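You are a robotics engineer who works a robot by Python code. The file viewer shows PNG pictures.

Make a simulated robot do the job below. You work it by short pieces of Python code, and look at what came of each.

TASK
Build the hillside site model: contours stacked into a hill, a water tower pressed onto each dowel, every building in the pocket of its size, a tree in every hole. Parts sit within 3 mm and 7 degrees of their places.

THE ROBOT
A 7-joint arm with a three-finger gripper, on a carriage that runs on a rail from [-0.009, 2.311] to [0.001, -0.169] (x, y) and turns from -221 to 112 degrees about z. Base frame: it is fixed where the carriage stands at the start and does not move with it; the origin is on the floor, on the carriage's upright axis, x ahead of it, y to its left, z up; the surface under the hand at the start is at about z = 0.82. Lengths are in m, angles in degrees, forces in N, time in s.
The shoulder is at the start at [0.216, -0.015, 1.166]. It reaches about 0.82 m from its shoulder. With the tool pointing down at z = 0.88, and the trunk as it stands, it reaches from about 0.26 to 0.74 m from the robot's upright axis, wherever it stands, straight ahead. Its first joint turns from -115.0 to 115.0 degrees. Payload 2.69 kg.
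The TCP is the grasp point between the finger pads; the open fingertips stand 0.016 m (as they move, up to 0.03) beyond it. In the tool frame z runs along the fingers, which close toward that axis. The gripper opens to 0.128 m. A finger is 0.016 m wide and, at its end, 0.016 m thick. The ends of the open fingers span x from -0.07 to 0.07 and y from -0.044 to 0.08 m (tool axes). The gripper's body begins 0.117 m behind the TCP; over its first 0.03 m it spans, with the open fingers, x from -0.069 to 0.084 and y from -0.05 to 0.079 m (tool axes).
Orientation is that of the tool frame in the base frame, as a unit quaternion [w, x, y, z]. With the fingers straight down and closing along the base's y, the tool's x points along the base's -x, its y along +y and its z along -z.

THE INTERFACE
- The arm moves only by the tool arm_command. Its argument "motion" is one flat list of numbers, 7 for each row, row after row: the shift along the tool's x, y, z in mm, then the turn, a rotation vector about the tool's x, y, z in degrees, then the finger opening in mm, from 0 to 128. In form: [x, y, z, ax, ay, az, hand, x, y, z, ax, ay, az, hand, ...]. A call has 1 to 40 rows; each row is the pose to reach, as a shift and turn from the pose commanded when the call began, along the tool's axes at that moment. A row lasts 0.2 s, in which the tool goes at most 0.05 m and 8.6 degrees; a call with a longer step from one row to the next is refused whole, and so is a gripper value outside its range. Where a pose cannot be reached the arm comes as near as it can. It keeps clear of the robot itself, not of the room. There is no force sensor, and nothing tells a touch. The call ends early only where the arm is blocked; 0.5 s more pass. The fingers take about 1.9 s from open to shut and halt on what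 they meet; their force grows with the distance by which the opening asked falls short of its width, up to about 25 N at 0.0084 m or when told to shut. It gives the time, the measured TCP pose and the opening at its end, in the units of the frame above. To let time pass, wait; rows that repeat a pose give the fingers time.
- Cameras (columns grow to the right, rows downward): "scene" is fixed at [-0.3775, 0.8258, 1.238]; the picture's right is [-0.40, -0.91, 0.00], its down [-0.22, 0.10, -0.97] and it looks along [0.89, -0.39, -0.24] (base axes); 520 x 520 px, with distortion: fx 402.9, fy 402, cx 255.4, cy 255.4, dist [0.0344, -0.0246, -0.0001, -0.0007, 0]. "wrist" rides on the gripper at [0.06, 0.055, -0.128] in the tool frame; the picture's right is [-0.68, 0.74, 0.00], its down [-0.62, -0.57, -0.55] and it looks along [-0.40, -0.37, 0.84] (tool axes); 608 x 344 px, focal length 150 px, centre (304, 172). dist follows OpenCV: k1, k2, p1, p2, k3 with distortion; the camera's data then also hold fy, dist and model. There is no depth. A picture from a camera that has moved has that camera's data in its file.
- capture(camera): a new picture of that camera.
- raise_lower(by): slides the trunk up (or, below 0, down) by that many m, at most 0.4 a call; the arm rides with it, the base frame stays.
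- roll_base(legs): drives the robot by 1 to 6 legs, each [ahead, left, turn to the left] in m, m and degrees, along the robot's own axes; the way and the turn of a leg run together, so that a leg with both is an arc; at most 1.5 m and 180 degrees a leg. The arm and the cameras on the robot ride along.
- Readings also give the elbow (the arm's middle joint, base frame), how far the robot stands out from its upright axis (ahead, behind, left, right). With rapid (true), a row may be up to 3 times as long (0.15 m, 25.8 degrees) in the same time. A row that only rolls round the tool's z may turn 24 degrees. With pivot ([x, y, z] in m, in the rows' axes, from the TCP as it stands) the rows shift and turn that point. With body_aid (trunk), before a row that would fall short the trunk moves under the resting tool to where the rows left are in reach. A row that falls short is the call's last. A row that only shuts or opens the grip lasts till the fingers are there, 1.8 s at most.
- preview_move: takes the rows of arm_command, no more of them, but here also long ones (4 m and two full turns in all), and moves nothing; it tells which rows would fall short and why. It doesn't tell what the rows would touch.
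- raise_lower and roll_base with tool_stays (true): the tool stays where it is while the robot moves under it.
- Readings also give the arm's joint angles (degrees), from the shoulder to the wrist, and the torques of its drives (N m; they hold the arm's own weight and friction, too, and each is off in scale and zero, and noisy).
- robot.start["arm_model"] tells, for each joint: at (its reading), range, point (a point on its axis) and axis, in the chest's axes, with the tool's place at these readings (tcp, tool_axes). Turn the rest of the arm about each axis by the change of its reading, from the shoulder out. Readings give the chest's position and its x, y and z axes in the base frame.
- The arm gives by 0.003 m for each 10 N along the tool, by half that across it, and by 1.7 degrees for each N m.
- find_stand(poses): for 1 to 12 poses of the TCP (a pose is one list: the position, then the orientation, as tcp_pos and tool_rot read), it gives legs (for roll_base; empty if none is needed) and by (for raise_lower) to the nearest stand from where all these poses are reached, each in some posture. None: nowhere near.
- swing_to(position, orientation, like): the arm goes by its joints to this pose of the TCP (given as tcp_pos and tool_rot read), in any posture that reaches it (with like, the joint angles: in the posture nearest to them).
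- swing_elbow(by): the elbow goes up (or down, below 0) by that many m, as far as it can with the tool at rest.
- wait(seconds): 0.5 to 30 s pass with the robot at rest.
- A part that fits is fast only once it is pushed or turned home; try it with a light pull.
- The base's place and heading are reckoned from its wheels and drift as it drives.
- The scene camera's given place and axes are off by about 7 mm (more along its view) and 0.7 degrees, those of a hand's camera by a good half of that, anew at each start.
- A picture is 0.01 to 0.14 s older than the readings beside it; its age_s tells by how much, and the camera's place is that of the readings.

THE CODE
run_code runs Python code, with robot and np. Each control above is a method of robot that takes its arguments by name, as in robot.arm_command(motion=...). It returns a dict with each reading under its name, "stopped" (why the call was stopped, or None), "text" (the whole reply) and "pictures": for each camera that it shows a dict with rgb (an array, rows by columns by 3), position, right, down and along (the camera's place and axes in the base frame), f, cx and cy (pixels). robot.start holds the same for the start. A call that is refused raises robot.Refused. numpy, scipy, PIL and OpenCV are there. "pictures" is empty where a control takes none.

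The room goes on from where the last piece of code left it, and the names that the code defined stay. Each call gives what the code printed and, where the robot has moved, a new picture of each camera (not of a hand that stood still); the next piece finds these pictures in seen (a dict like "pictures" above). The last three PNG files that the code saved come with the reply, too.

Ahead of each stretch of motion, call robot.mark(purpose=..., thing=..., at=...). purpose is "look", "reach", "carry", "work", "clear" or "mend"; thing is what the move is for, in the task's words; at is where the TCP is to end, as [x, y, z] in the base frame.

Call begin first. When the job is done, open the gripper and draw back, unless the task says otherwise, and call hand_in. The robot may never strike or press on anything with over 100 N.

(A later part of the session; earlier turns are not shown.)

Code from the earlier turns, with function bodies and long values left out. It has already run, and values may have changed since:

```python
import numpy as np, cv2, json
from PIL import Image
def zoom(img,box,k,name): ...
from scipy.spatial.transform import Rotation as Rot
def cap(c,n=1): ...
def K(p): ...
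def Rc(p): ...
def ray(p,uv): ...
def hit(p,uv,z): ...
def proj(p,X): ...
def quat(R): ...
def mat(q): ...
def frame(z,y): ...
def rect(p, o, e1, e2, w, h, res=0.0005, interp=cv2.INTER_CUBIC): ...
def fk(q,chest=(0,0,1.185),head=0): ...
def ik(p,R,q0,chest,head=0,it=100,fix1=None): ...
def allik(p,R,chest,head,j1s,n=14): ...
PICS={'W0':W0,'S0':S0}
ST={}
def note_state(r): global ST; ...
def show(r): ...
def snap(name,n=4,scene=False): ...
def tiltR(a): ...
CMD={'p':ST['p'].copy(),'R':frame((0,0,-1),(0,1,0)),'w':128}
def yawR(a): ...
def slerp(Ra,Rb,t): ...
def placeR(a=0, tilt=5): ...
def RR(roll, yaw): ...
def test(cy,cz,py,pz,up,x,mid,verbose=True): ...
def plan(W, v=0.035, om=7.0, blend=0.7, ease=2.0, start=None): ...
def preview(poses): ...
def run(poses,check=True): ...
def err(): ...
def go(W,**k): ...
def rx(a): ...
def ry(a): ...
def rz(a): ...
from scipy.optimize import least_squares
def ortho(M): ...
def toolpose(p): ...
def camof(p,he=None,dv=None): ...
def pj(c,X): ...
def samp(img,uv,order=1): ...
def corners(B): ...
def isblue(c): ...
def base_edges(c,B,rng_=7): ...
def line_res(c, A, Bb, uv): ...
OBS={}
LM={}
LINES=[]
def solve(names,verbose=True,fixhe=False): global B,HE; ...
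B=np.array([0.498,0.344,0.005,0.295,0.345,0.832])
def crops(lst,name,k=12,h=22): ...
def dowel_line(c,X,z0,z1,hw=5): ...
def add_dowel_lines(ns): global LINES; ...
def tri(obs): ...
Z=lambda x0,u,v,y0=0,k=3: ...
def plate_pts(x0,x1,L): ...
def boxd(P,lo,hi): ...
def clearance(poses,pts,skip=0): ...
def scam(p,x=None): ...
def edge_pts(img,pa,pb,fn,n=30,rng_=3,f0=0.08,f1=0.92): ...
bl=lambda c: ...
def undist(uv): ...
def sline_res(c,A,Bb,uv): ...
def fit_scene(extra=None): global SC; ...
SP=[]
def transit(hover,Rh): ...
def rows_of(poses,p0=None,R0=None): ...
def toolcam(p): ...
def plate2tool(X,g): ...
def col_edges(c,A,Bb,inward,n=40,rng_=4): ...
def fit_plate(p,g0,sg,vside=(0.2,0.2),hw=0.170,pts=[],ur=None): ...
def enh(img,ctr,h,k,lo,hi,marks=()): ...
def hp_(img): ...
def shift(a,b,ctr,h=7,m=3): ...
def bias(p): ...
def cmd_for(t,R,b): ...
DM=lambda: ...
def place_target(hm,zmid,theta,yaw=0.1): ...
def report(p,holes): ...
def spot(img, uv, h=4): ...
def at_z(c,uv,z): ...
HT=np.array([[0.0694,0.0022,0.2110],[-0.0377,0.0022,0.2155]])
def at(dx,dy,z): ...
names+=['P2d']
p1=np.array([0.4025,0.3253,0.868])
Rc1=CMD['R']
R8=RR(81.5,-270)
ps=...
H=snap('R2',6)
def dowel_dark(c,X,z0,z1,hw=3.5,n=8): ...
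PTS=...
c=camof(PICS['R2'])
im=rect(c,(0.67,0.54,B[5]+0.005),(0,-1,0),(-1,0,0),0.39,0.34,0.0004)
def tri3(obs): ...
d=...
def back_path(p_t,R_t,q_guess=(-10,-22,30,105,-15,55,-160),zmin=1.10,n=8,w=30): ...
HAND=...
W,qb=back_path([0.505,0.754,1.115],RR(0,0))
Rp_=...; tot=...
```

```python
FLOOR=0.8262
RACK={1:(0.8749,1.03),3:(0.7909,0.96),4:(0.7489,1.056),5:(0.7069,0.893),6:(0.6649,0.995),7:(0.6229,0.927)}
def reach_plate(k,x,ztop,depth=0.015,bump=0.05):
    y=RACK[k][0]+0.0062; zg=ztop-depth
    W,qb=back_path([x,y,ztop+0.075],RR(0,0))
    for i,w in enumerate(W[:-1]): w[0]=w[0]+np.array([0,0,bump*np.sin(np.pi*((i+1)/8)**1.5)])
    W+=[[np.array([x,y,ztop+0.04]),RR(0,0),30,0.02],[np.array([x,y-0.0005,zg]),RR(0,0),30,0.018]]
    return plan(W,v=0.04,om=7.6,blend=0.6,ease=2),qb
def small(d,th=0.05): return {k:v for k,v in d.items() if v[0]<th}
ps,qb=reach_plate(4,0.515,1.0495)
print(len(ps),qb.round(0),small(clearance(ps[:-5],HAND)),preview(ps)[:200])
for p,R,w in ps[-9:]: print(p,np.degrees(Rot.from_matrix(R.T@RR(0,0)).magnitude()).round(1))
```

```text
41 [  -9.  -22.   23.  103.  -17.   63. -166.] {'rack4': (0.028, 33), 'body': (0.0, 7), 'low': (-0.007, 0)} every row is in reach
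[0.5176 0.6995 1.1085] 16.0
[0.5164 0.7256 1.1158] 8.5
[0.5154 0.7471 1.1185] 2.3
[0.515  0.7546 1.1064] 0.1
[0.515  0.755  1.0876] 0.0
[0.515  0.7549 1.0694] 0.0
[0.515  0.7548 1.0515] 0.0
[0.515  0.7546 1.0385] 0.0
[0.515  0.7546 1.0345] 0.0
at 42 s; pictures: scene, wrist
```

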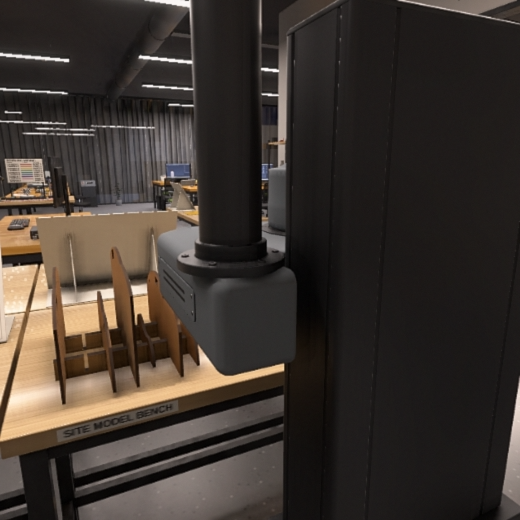

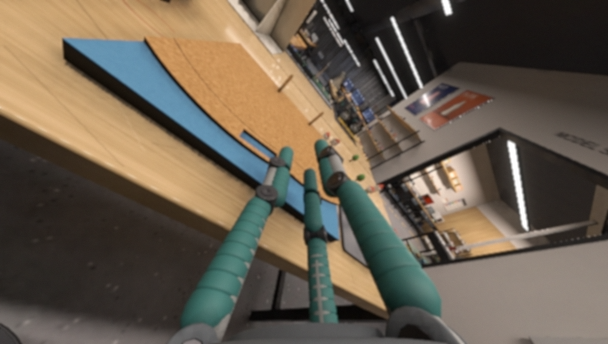

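```python
def reach_plate(k,x,ztop,bump=0.05,q_guess=(-10,-22,30,105,-15,55,-160)):
    y=RACK[k][0]+0.0062
    W,qb=back_path([x,y,ztop+0.05],RR(0,0),q_guess)
    for i,w in enumerate(W[:-1]):
        t=(i+1)/8; w[0]=w[0]+np.array([0,0,bump*np.sin(np.pi*t**1.8)])+np.array([0.05,-0.06,0])*np.sin(np.pi*t**0.7)**2
    return plan(W,v=0.04,om=7.6,blend=0.7,ease=2.5),qb
ps,qb=reach_plate(4,0.515,1.0495)
print(len(ps),qb.round(0),small(clearance(ps,HAND)))
robot.mark(purpose='reach',thing='second contour',at=[0.515,0.7535,1.0345])
if run(ps):
    H=snap('A4',6,True)
    zoom(H['rgb'],(150,0,450,250),4,'a.png')
    c=camof(H); im=rect(c,(0.32,0.7464,1.09),(1,0,0),(0,0,-1),0.39,0.28,0.0004); Image.fromarray(im).save('b.png')
    zoom(PICS['SA4']['rgb'],(20,150,200,420),4,'c.png')
```

```text
37 [  -9.  -23.   26.  106.  -15.   57. -164.] {'rack4': (0.009, 33), 'rack6': (0.047, 31), 'body': (0.011, 5), 'low': (-0.008, 1)}
t 50.2 stop None tcp [0.5135 0.7557 1.0997] rot [0.0, 1.0, 0.0, 0.0] w 0.0293 
  q [ -30.5    8.5   24.7  108.1  -14.7   55.2 -172.5] tq [ -0.95  -0.2  -13.98  -5.52   0.06   0.09  -0.06] chest [-0.0025  0.5452  1.2664] xyh [-0.0033, 0.5436, -0.0]
  meas-cmd mm [-1.5  0.6  0.2] deg [0. 0. 0.]
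at 50 s; pictures: scene, wrist, a.png, b.png, c.png
```

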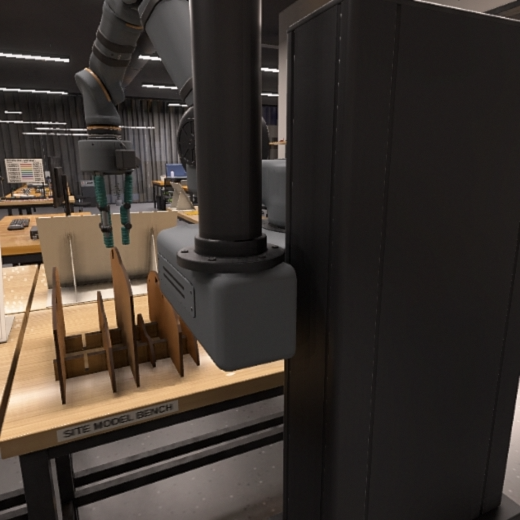

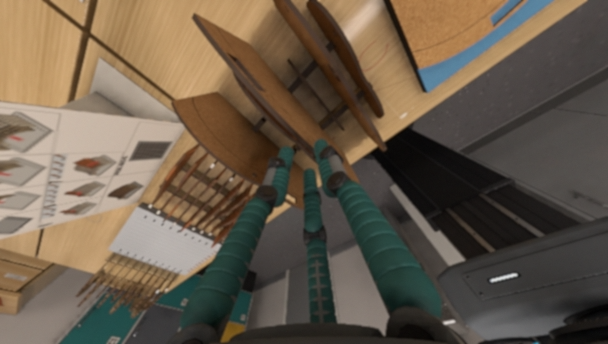

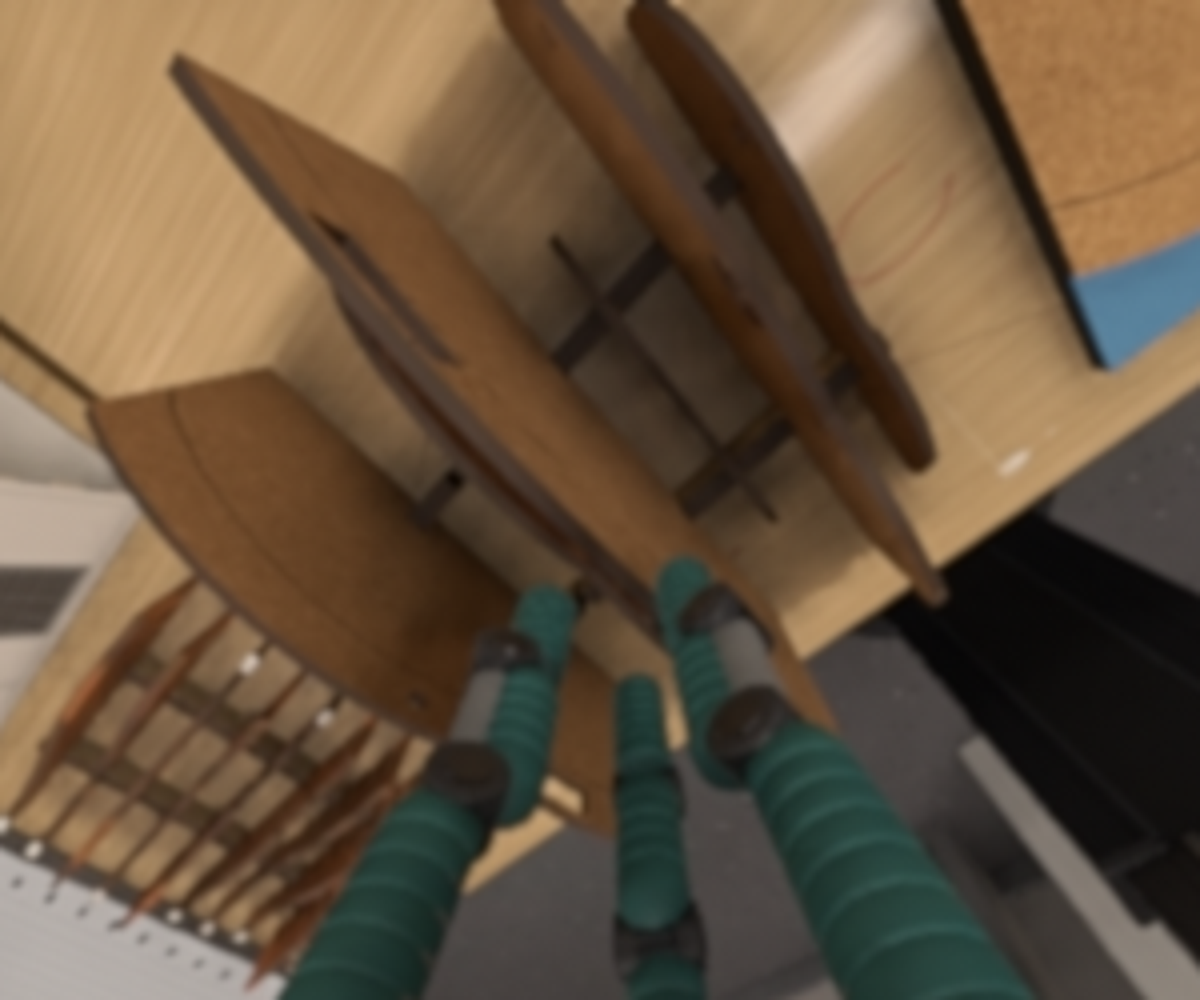

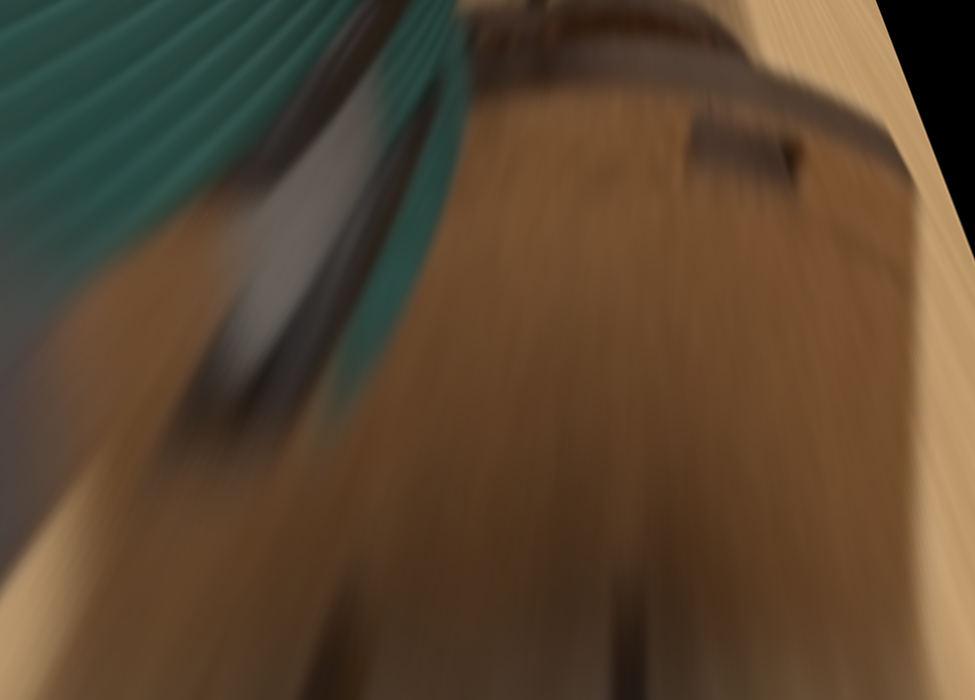

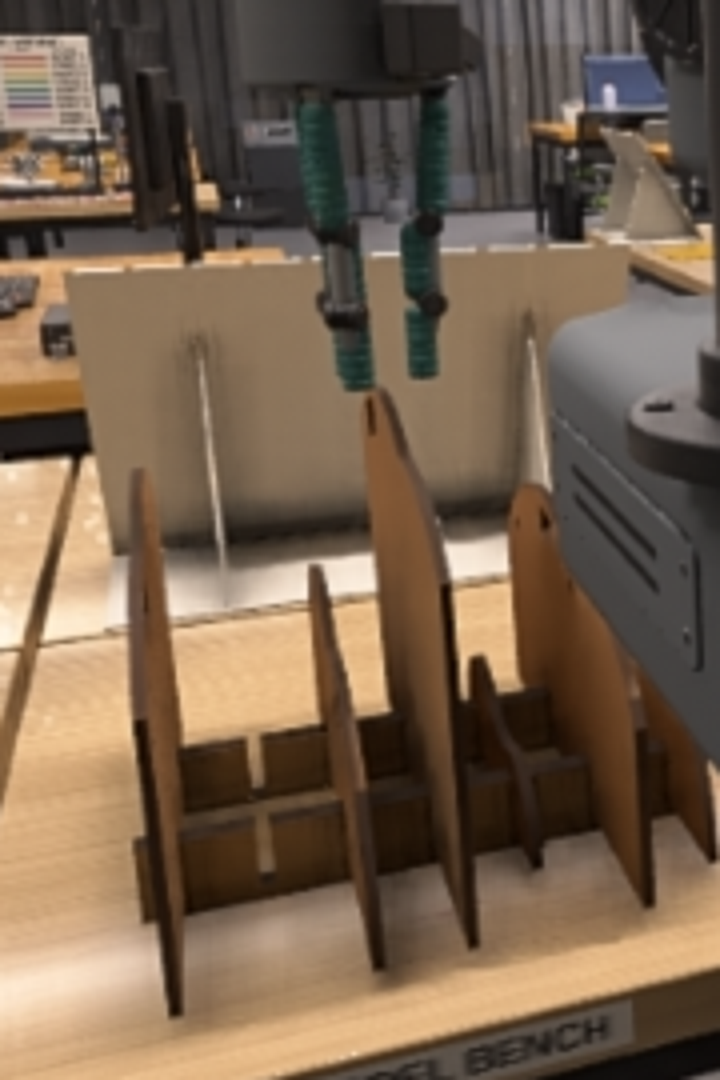

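```python
def grip_plate(k,x,zg,name):
    y=RACK[k][0]
    ps=plan([([x,y+0.0057,zg],RR(0,0),30)],v=0.02,ease=1.5)
    pg=np.array([x,y+0.0042,zg]); ps+=[(pg,RR(0,0),20),(pg,RR(0,0),0)]
    r=run(ps)
    if r: snap(name,6,True); print('grip pose',camof(PICS[name])['t'])
    return r
grip_plate(4,0.515,1.0345,'G4')
del RACK[4]
PP=plate_pts(-0.172,0.172,0.21)
def carry_path(x,y,zg,zup,hover,Rh,early=True):
    L=zg-FLOOR
    W=[([x,y,zg+0.045],RR(0,0),0,0.02),([x,y,zg+0.09],RR(0,-1),0),([x,y-0.008,zup-0.04],RR(0,-6),0),([x,y-0.04,zup],RR(0,-14),0),([0.52,min(0.62,y-0.09),zup+0.01],RR(0,-75),0),([0.55,0.47,zup-0.02],RR(3,-150),0),
       ([0.52,0.32,0.955+L*0.85],RR(32,-207),0),([hover[0]*0.6+0.4*0.5,0.30,0.95+L*0.35],RR(68,-250),0),(hover,Rh,0)]
    return plan(W,v=0.038,om=7.3,blend=0.9,ease=2.5)
cG=camof(PICS['G4'])
def holes_from(cG,dx=0):
    return (np.array([[0.5679+dx,cG['t'][1]-0.003,FLOOR+0.0289],[0.4597+dx,cG['t'][1]-0.003,FLOOR+0.0238]])-cG['t'])@cG['R']
HT=holes_from(cG); HT[:,1]=0.0025; print(HT); hm=HT.mean(0)
t,R=place_target(hm,0.9075,7.0); print(t)
ps=carry_path(0.515,0.7531,1.0345,1.245,t,R); print(len(ps),small(clearance(ps,PP,3)),small(clearance(ps,HAND,3)),preview(ps)[:200])
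```

```text
t 52.7 stop None tcp [0.5152 0.754  1.035 ] rot [0.001, 1.0, 0.001, -0.002] w 0.013 
  q [ -30.6    8.9   33.3  112.2  -10.5   40.4 -168.6] tq [ -2.06  -0.52 -14.85  -5.06  -0.12   0.12   0.05] chest [-0.0024  0.5451  1.2664] xyh [-0.0033, 0.5436, -0.0]
  meas-cmd mm [0.2 0.9 0.5] deg [-0.11  0.23  0.11]
grip pose [0.5146 0.7534 1.0352]
[[ 0.054   0.0025  0.1799]
 [-0.0542  0.0025  0.1854]]
[0.4358 0.3412 0.9273]
48 {'rack3': (0.034, 5), 'rack5': (0.035, 3), 'rack6': (0.028, 7), 'dowel': (0.013, 47), 'low': (0.018, 3)} {'body': (0.047, 43), 'low': (0.017, 47)} every row is in reach
at 53 s; pictures: scene, wrist
```

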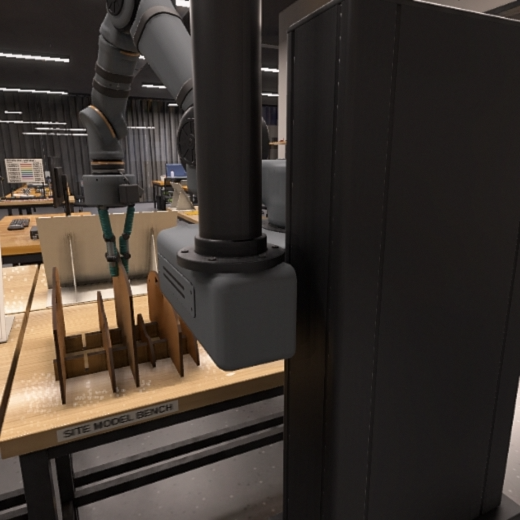

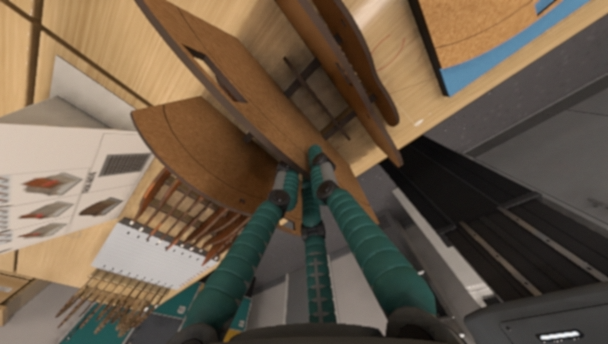

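```python
def lift_path(x,y,zg,zup,yend=None):
    yend=max(y-0.03,0.70) if yend is None else yend
    return plan([([x,y,zg+0.04],RR(0,0),0,0.02),([x,y,zg+0.06],RR(0,0),0),([x,y-0.004,zup-0.04],RR(0,-5),0),([x,y-0.012,zup],RR(0,-14),0),([0.515,yend,zup+0.005],RR(0,-60),0)],v=0.038,om=7.3,blend=0.5,ease=2)
def carry_path(L,hover,Rh):
    z=CMD['p'][2]
    W=[([0.55,0.50,max(z-0.01,0.97+L)],RR(3,-145),0),([0.53,0.33,0.955+L*0.85],RR(32,-207),0),([hover[0]*0.65+0.35*0.52,0.305,0.95+L*0.35],RR(66,-250),0),(np.array(hover)+[0,0,0.012],Rh,0),(hover,Rh,0,0.012)]
    return plan(W,v=0.038,om=7.3,blend=0.9,ease=2.5)
def scene_holes(name,HT):
    c=camof(PICS[name]); cS=scam(PICS['S'+name])
    im=rect(cS,c['t']+c['R']@np.array([-0.19,0.0035,-0.04]),c['R'][:,0],c['R'][:,2],0.38,0.28,0.0004); im=np.clip(im*1.5,0,255).astype(np.uint8)
    for h in HT: cv2.circle(im,(int((h[0]+.19)/.0004),int((h[2]+.04)/.0004)),14,(255,0,0),1)
    return im
SP[:]=[(LM['dL'].copy(),np.array([251.6,288.3]),0.4),(LM['dR'].copy(),np.array([284.7,282.9]),0.4)]; fit_scene()
ps=lift_path(0.515,0.7531,1.0345,1.262,0.74); print(len(ps),small(clearance(ps,PP,3)))
robot.mark(purpose='carry',thing='second contour',at=[float(x) for x in t])
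if run(ps):
    snap('H4',6,True); Image.fromarray(scene_holes('H4',HT)).save('b.png')
    t,R=place_target(hm,0.9065,6.0)
    ps=carry_path(0.21,t,R); print(len(ps),small(clearance(ps,PP)),small(clearance(ps,HAND)))
    if run(ps):
        H=snap('P4a',16); hp=pj(toolcam(H),HT+[0,.0025,0]); print(hp); report(H,HT)
        Image.fromarray(np.hstack([enh(H['rgb'],h,12,24,150,205,hp) for h in hp])).save('a.png')
```

```text
scene [5.1673 4.9524 2.5919] [ 0.0638 -0.7196 -0.6428] cost 5.046209352808022 sd [4.1093 3.7686 4.812  3.3134 2.7469 4.0214]
   [-0.0234  0.3815]
   [0.0498 0.0245]
16 {'rack1': (0.026, 13), 'rack3': (0.034, 5), 'rack5': (0.036, 3), 'low': (0.024, 3)}
t 56.1 stop None tcp [0.5152 0.7394 1.2668] rot [-0.003, 0.867, -0.498, -0.001] w 0.013 
  q [ -22.6   -0.2   13.9   81.8  -31.2  101.4 -128.7] tq [ -1.79  -0.16 -12.74  -7.45  -0.16   0.11  -0.07] chest [-0.002   0.5452  1.2651] xyh [-0.0033, 0.5436, -0.0]
  meas-cmd mm [ 0.2 -0.6 -0.2] deg [ 0.36 -0.07  0.25]
36 {'rack1': (0.027, 2), 'dowel': (0.012, 35), 'low': (0.031, 35)} {'body': (0.048, 30), 'link': (0.043, 31), 'low': (0.011, 35)}
t 64.4 stop None tcp [0.4351 0.3419 0.9224] rot [0.471, 0.525, 0.528, 0.473] w 0.013 
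  q [   4.   102.8  100.4  106.6   50.4   91.6 -143.7] tq [ -1.73   0.04 -12.83   3.85  -1.7    1.04  -0.03] chest [-0.0016  0.5439  1.2637] xyh [-0.0033, 0.5436, -0.0]
  meas-cmd mm [-0.4  0.7 -0.7] deg [-0.04  0.25  0.19]
[[286.0601  98.3514]
 [322.2843 138.2209]]
  hole-dowel mm L [-0.8  1.1 10.6] R [-0.2  1.3  8.8] tcp [0.4351 0.3419 0.9221]
at 64 s; pictures: scene, wrist, b.png, a.png
```

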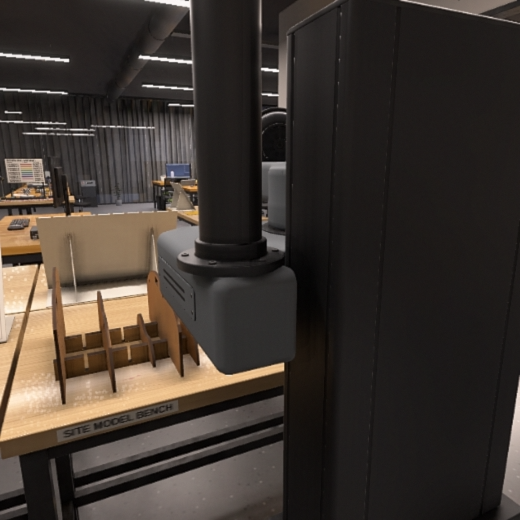

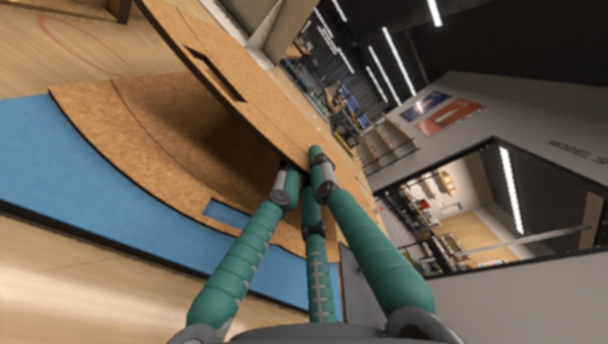

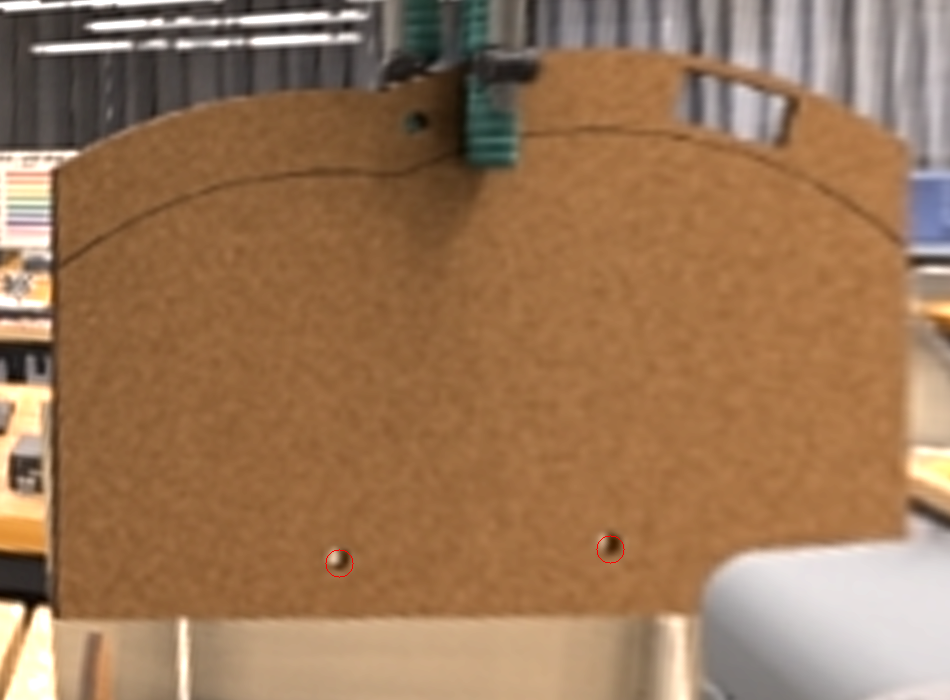

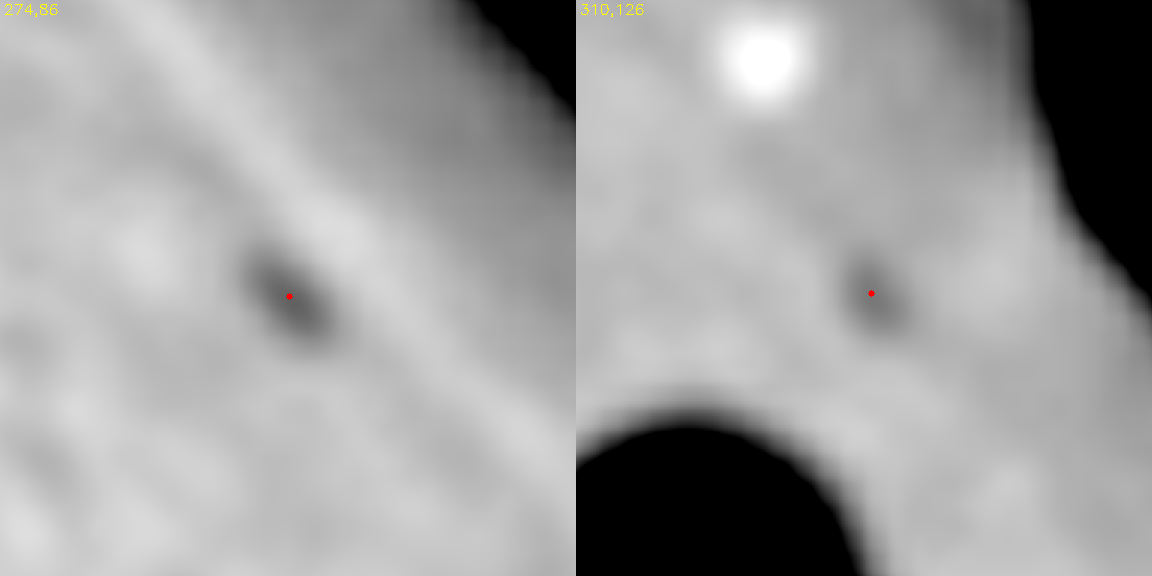

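```python
def locate(p,sg=np.array([.0005]*3+[.0013]*3),extra=None):
    p['dv']=np.zeros(6); C=corners(B)
    for it in range(2):
        o=base_edges(camof(p),B,5)
        def res(dv):
            c=camof(p,dv=dv); out=[dv/sg]
            for k in range(4):
                if len(o) and (o[:,0]==k).sum()>2:
                    m=o[:,0]==k; r=line_res(c,C[k],C[(k+1)%4],o[m,1:])/0.3
                    out.append(np.sign(r)*np.sqrt(2*(np.sqrt(1+r*r)-1))*np.sqrt(4/m.sum()))
            if extra: out.append(extra(c))
            return np.concatenate(out)
        r=least_squares(res,p['dv'],x_scale=1e-3); p['dv']=r.x
    print('  locate',(r.x[:3]*1e3).round(2),np.degrees(r.x[3:]).round(2),'cost',round(2*r.cost,1),[int((o[:,0]==k).sum()) for k in range(4)] if len(o) else 0)
def holes_by_spots(p,HT,which=(0,1)):
    tc=toolcam(p); hp=pj(tc,HT+[0,.0025,0]); d=[]
    for i in which:
        uv,a=spot(p['rgb'],hp[i]); uv,a=spot(p['rgb'],uv); X=at_z(tc,uv,HT[i,2])-[0,.0025,0]; d.append(X-HT[i]); print('  spot',i,uv.round(1),round(a),((X-HT[i])*1e3).round(1))
    return np.mean(d,0)
def engage(pname,HT,theta,dx=0.0005,depth=0.884):
    b=bias(PICS[pname]); hm=HT.mean(0)
    t1,R=place_target(hm,0.9005,theta); t2,R=place_target(hm,depth,theta); o=np.array([dx,0,0])
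    return go([(*cmd_for(t1+o,R,b),0),(*cmd_for(t2+o,R,b),0)],v=0.005,blend=0.3,ease=1)
locate(H); HT=HT+holes_by_spots(H,HT)*0.8; report(H,HT)
engage('P4a',HT,6.0)
H=snap('P4b',6); locate(H); report(H,HT)
crops([(H['rgb'],u,[]) for u in (hp[0],hp[1],hp[0])],'a.png',k=10,h=20)
```

```text
locate [-0.01 -0.05 -0.04] [-0.01 -0.    0.04] cost 1.6 [3, 28, 0, 0]
  spot 0 [286.   98.6] 40 [-0.3 -0.4  0. ]
  spot 1 [322.4 138.6] 27 [-0.9 -0.4  0. ]
  hole-dowel mm L [-0.9  0.7 10.3] R [-0.2  0.9  8.5] tcp [0.4351 0.3419 0.9221]
t 66.1 stop None tcp [0.4387 0.3418 0.9025] rot [0.476, 0.524, 0.521, 0.476] w 0.013 
  q [   5.4  101.6  105.5  100.7   49.5   93.2 -143.4] tq [ -0.81  -0.27 -12.33   2.06  -0.63   1.08  -0.03] chest [-0.0014  0.5442  1.2637] xyh [-0.0033, 0.5436, -0.0]
  meas-cmd mm [2.2 0.9 0.5] deg [ 0.21 -0.4  -0.11]
  locate [-0.7   0.38 -0.9 ] [ 0.06 -0.   -0.02] cost 7.9 [2, 28, 5, 0]
  hole-dowel mm L [ 1.4 -0.8 -7.1] R [ 1.3 -0.6 -9.3] tcp [0.4367 0.3416 0.9015]
at 66 s; pictures: scene, wrist, a.png
```

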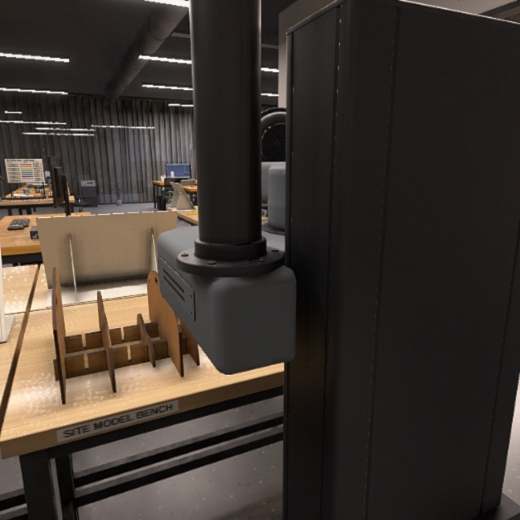

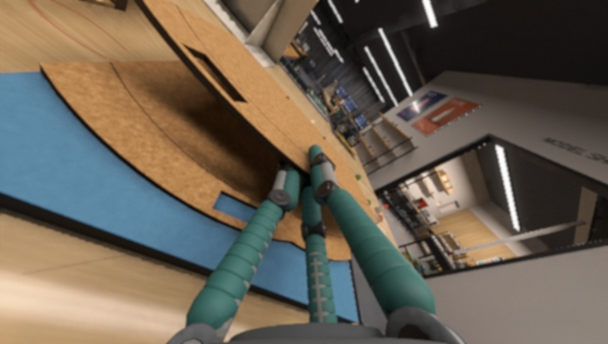

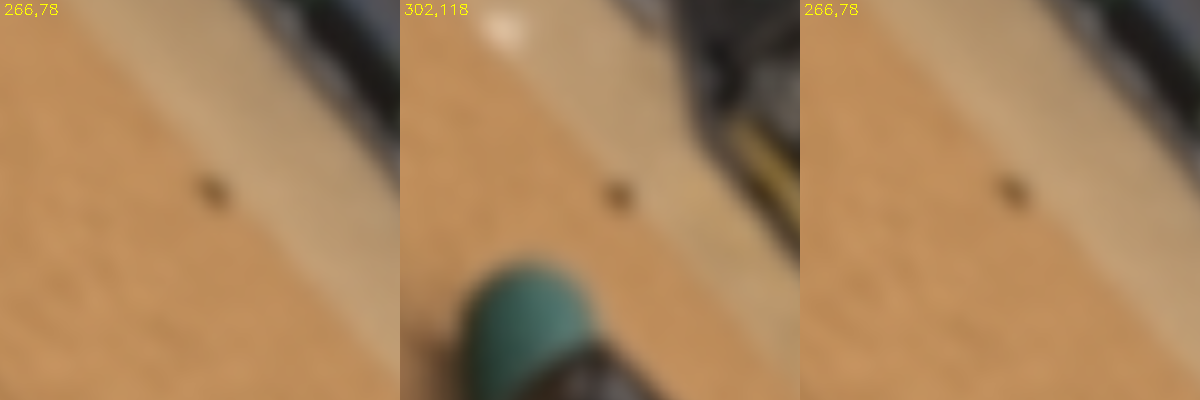

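```python
p1=CMD['p']+[0.001,0.0003,0]; Rc1=CMD['R']
robot.mark(purpose='carry',thing='second contour',at=[float(p1[0]),float(p1[1]),0.873])
go([(p1-[0,0,0.003],Rc1,0,0.003),([p1[0],p1[1],0.873],Rc1,0)],v=0.007,ease=1,blend=0.3)
H=snap('P4c',6); locate(H); report(H,HT)
zoom(H['rgb'],(150,0,450,250),4,'a.png')
```

```text
t 67.7 stop None tcp [0.4379 0.3427 0.8729] rot [0.478, 0.523, 0.52, 0.478] w 0.013 
  q [   7.3   99.8  111.5   92.9   48.6   93.8 -141.9] tq [ -0.79  -0.37 -11.5    2.7   -0.7    0.98   0.03] chest [-0.003   0.545   1.2629] xyh [-0.0033, 0.5436, -0.0]
  meas-cmd mm [ 0.4  1.5 -0.1] deg [ 0.21 -0.75 -0.11]
  locate [-0.18 -0.   -0.07] [-0.01  0.    0.02] cost 0.9 [1, 31, 0, 0]
  hole-dowel mm L [  1.6  -0.1 -34.9] R [  1.5   0.1 -36.7] tcp [0.4369 0.3425 0.8731]
at 68 s; pictures: scene, wrist, a.png
```

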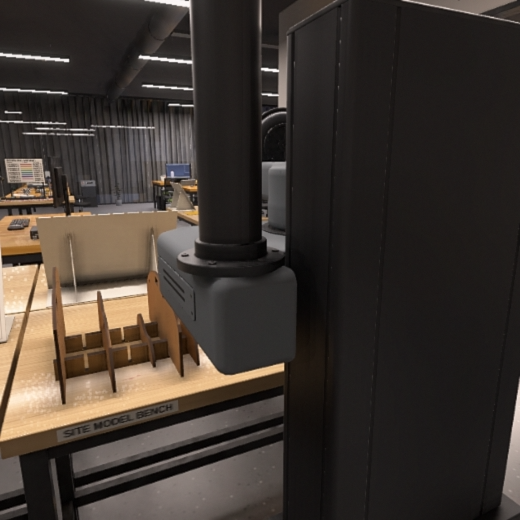

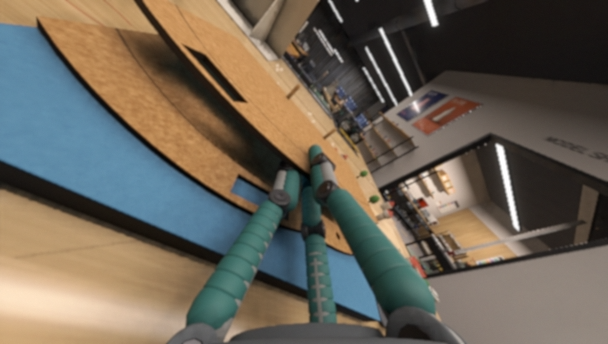

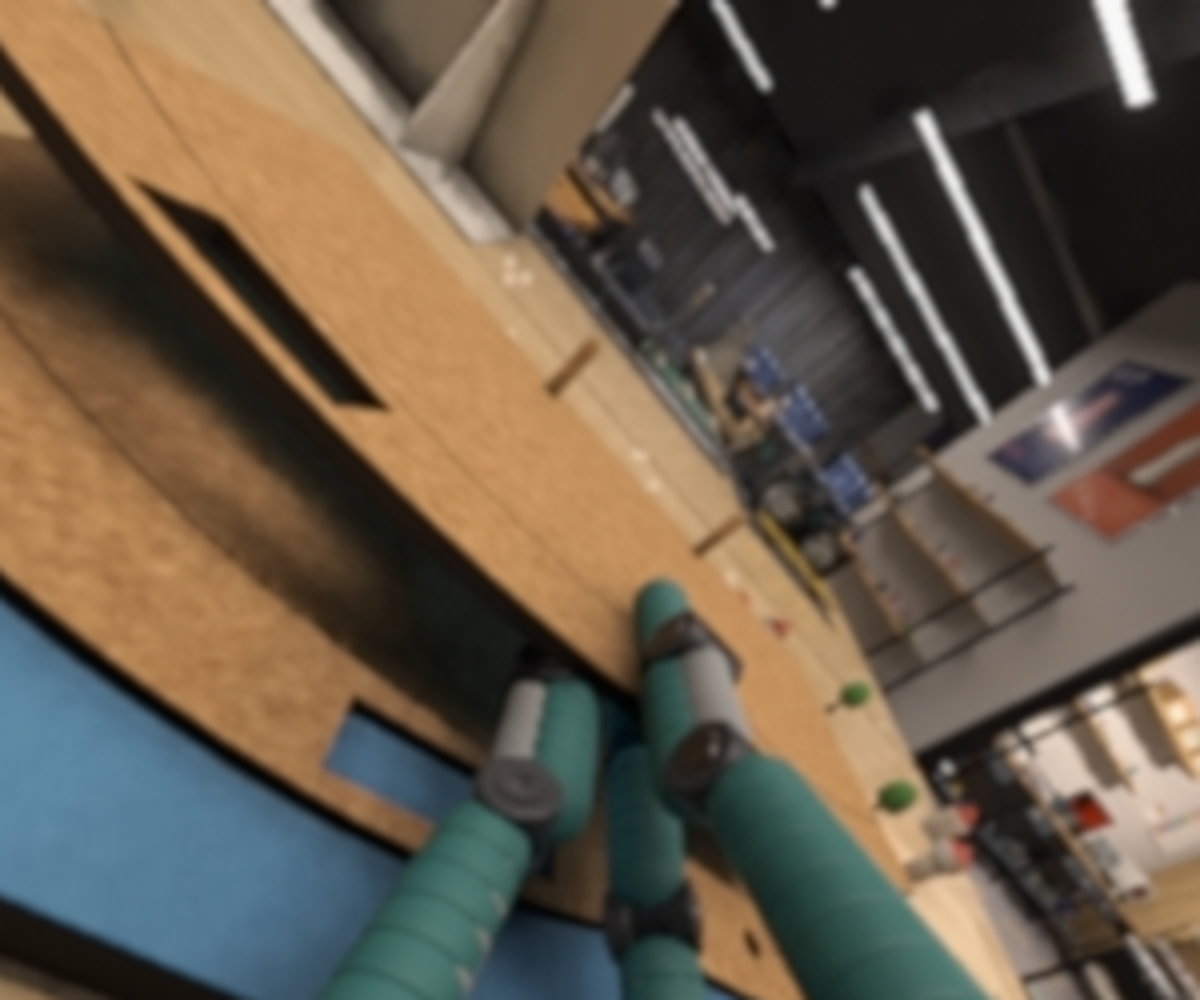

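```python
def release(thing,th_end=8.5,dz=-0.0035,rise=0.04):
    p1=CMD['p'].copy(); Rc1=CMD['R']; R8=RR(90-th_end,-270)
    e=p1+[-0.057,-0.004,rise]
    robot.mark(purpose='clear',thing=thing,at=[float(x) for x in e])
    ps=[(p1,Rc1,24)]+plan([(p1+[-0.018,0,dz*.45],slerp(Rc1,R8,.5),24),(p1+[-0.043,0,dz],R8,24),(p1+[-0.057,0,dz+.0015],R8,26),(e,R8,30,0.015)],v=0.009,start=(p1,Rc1,24),ease=1.5)
    return run(ps)
release('second contour')
H=snap('R4',6); locate(H)
zoom(H['rgb'],(50,0,450,260),3,'a.png')
Image.fromarray(rect(camof(H),(0.67,0.54,B[5]+0.010),(0,-1,0),(-1,0,0),0.39,0.34,0.0004)).save('b.png')
```

```text
t 70.7 stop None tcp [0.3822 0.3371 0.9132] rot [0.46, 0.535, 0.538, 0.461] w 0.0297 
  q [  10.8  110.3   99.5  105.9   41.3   81.8 -136.6] tq [ -0.74  -0.33 -11.79   3.4   -1.25   0.93   0.02] chest [-0.0026  0.5447  1.2629] xyh [-0.0033, 0.5436, -0.0]
  meas-cmd mm [ 1.7 -0.1  0.2] deg [-0.1   0.22  0.24]
  locate [-0.23  0.32  0.11] [-0.    0.01  0.04] cost 3.1 [11, 35, 1, 0]
at 71 s; pictures: scene, wrist, a.png, b.png
```

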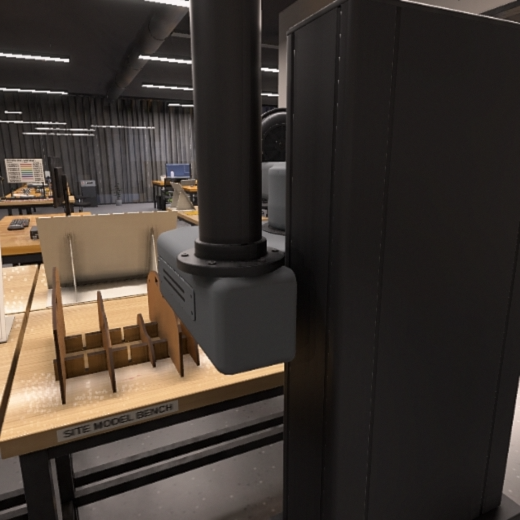

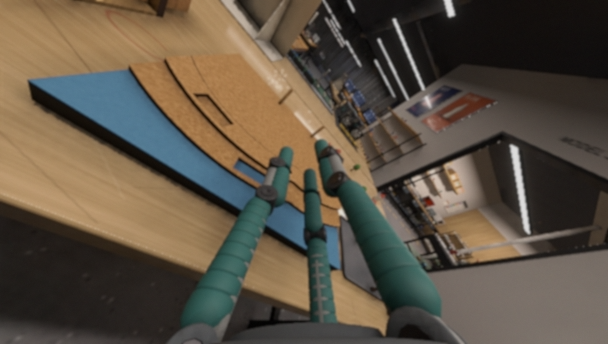

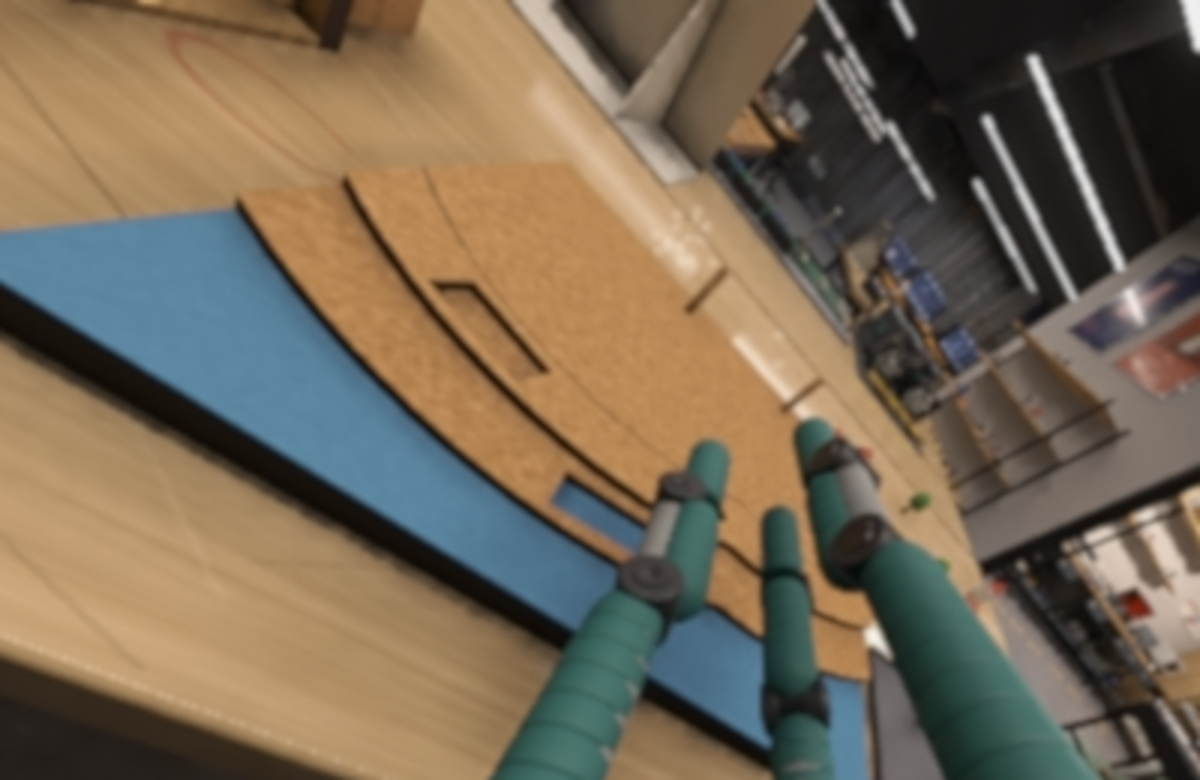

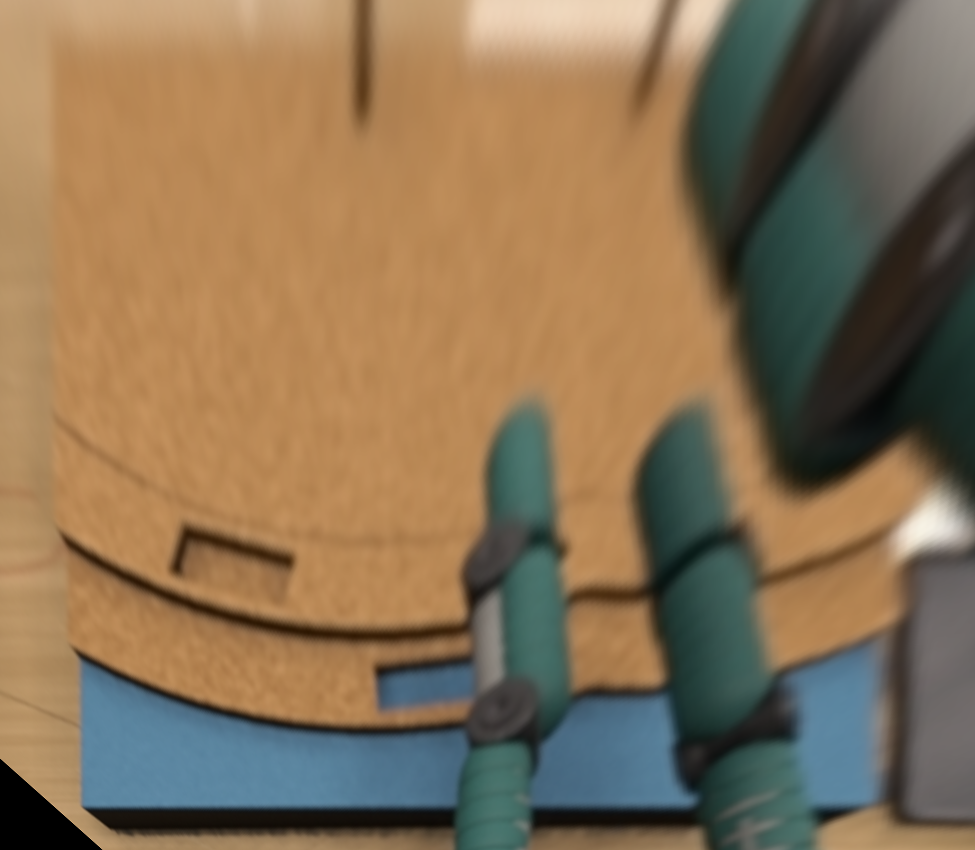

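```python
def hp2(im,s1=2,s2=10):
    g=np.log(im.astype(np.float32).sum(-1)+10); return cv2.GaussianBlur(g,(0,0),s1)-cv2.GaussianBlur(g,(0,0),s2)
def zscan(na,nb,o,w,h,zs,sh=0):
    out=[]
    for z in zs:
        a=hp2(rect(camof(PICS[na]),(o[0],o[1],z),(0,-1,0),(-1,0,0),w,h,0.0004)); b=hp2(rect(camof(PICS[nb]),(o[0],o[1],z),(0,-1,0),(-1,0,0),w,h,0.0004))
        out.append(np.corrcoef(a.ravel(),b.ravel())[0,1])
    i=int(np.argmax(out)); return round(float(zs[i]),4),round(float(out[i]),2)
zs=np.arange(0.840,0.852,0.0002)
locate(PICS['A4']); locate(PICS['G4'])
for a,b in (('R2','P4a'),('R2','A4'),('P4c','A4'),('P4a','A4'),('P4c','P4a'),('R2','P4c')):
    print(a,b,zscan(a,b,(0.447,0.505),0.05,0.025,zs), zscan(a,b,(0.415,0.44),0.05,0.02,zs))
Image.fromarray(np.vstack([rect(camof(PICS[n]),(0.32,0.8724,1.06),(1,0,0),(0,0,-1),0.39,0.13,0.0004) for n in ('A4','G4','H4')])).save('a.png')
```

```text
locate [ 0.2   0.   -0.12] [ 0.02 -0.03  0.03] cost 0.8 [0, 31, 0, 0]
  locate [ 0.3   0.08 -0.26] [ 0.04 -0.04  0.03] cost 2.8 [9, 27, 0, 0]
R2 P4a (0.8476, 0.79) (0.8476, 0.79)
R2 A4 (0.8466, 0.96) (0.8468, 0.82)
P4c A4 (0.8458, 0.67) (0.8464, 0.75)
P4a A4 (0.846, 0.81) (0.8462, 0.71)
P4c P4a (0.845, 0.84) (0.8488, 0.89)
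R2 P4c (0.8488, 0.56) (0.8472, 0.76)
at 71 s; pictures: a.png
```

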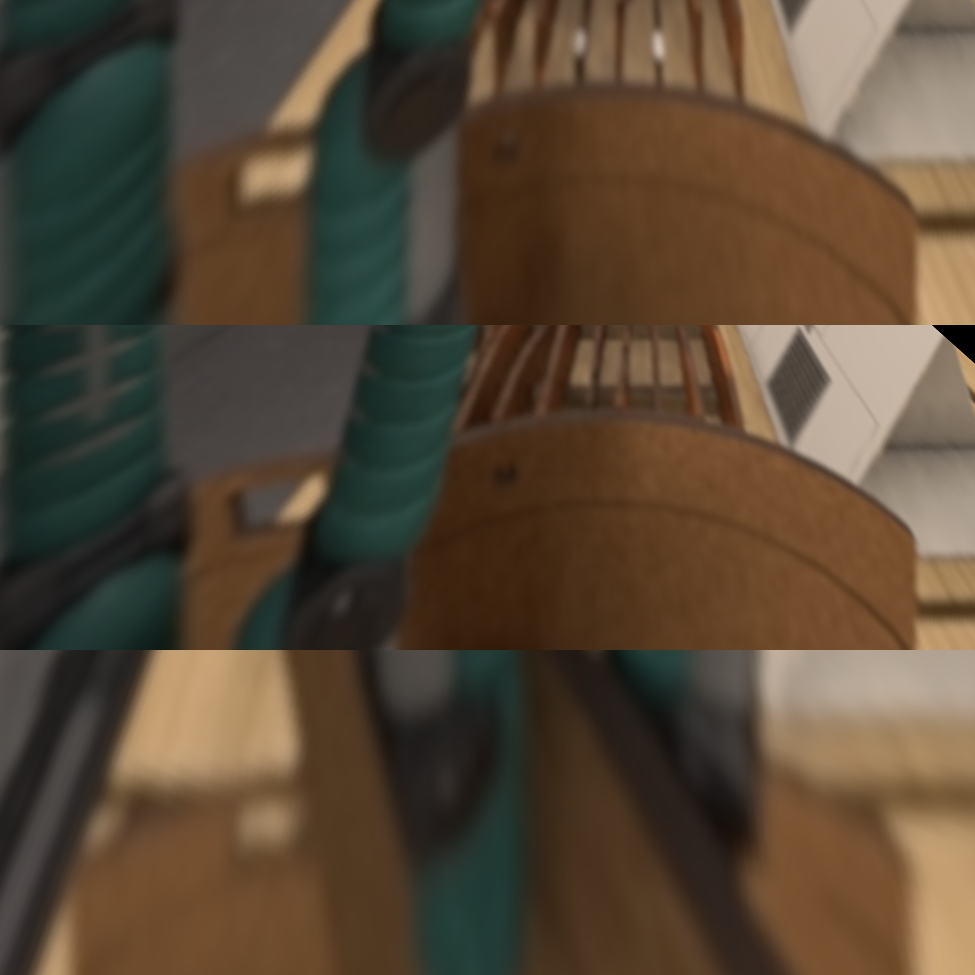

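```python
TH=0.006; ZB=0.8395
RACK[1]=(0.8752,1.026)
ps,qb=reach_plate(1,0.516,1.020,bump=0.06,q_guess=(-20,-22,40,95,-15,55,-160))
print(len(ps),qb.round(0),small(clearance(ps,HAND)))
robot.mark(purpose='reach',thing='third contour',at=[0.516,0.8794,1.005])
if min(v[0] for k,v in clearance(ps,HAND).items() if k.startswith('rack'))>0.008 and run(ps):
    H=snap('A1',6,True)
    c=camof(H); im=rect(c,(0.32,0.8722,1.06),(1,0,0),(0,0,-1),0.39,0.26,0.0004); Image.fromarray(im).save('b.png')
    zoom(PICS['SA1']['rgb'],(10,150,190,420),4,'c.png')
```

```text
37 [ -22.  -19.   40.   87.  -17.   62. -155.] {'rack1': (0.009, 34), 'rack6': (0.007, 27), 'body': (0.007, 0), 'low': (0.004, 2)}
at 71 s; pictures: none, as the robot has not moved
```

```python
ps,qb=reach_plate(1,0.516,1.020,bump=0.095,q_guess=(-20,-22,40,95,-15,55,-160))
print(len(ps),qb.round(0),small(clearance(ps,HAND)))
robot.mark(purpose='reach',thing='third contour',at=[0.516,0.8794,1.005])
if min(v[0] for k,v in clearance(ps,HAND).items() if k.startswith('rack'))>0.008 and run(ps):
    H=snap('A1',6,True)
    c=camof(H); im=rect(c,(0.32,0.8722,1.06),(1,0,0),(0,0,-1),0.39,0.26,0.0004); Image.fromarray(im).save('b.png')
    zoom(PICS['SA1']['rgb'],(10,150,190,420),4,'c.png')
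```

```text
37 [ -22.  -19.   40.   87.  -17.   62. -155.] {'rack1': (0.013, 34), 'rack6': (0.03, 27), 'body': (0.006, 0), 'low': (0.005, 1)}
t 78.6 stop None tcp [0.514  0.8819 1.0719] rot [0.0, 1.0, 0.001, 0.001] w 0.0297 
  q [ -53.3   23.2   40.    86.9  -16.8   62.  -166.5] tq [ -0.86  -0.38 -17.41  -6.74   0.05   0.14  -0.06] chest [-0.0017  0.5447  1.2675] xyh [-0.0033, 0.5436, -0.0]
  meas-cmd mm [-2.   0.5  1.9] deg [ 0.   -0.11  0.11]
at 79 s; pictures: scene, wrist, b.png, c.png
```

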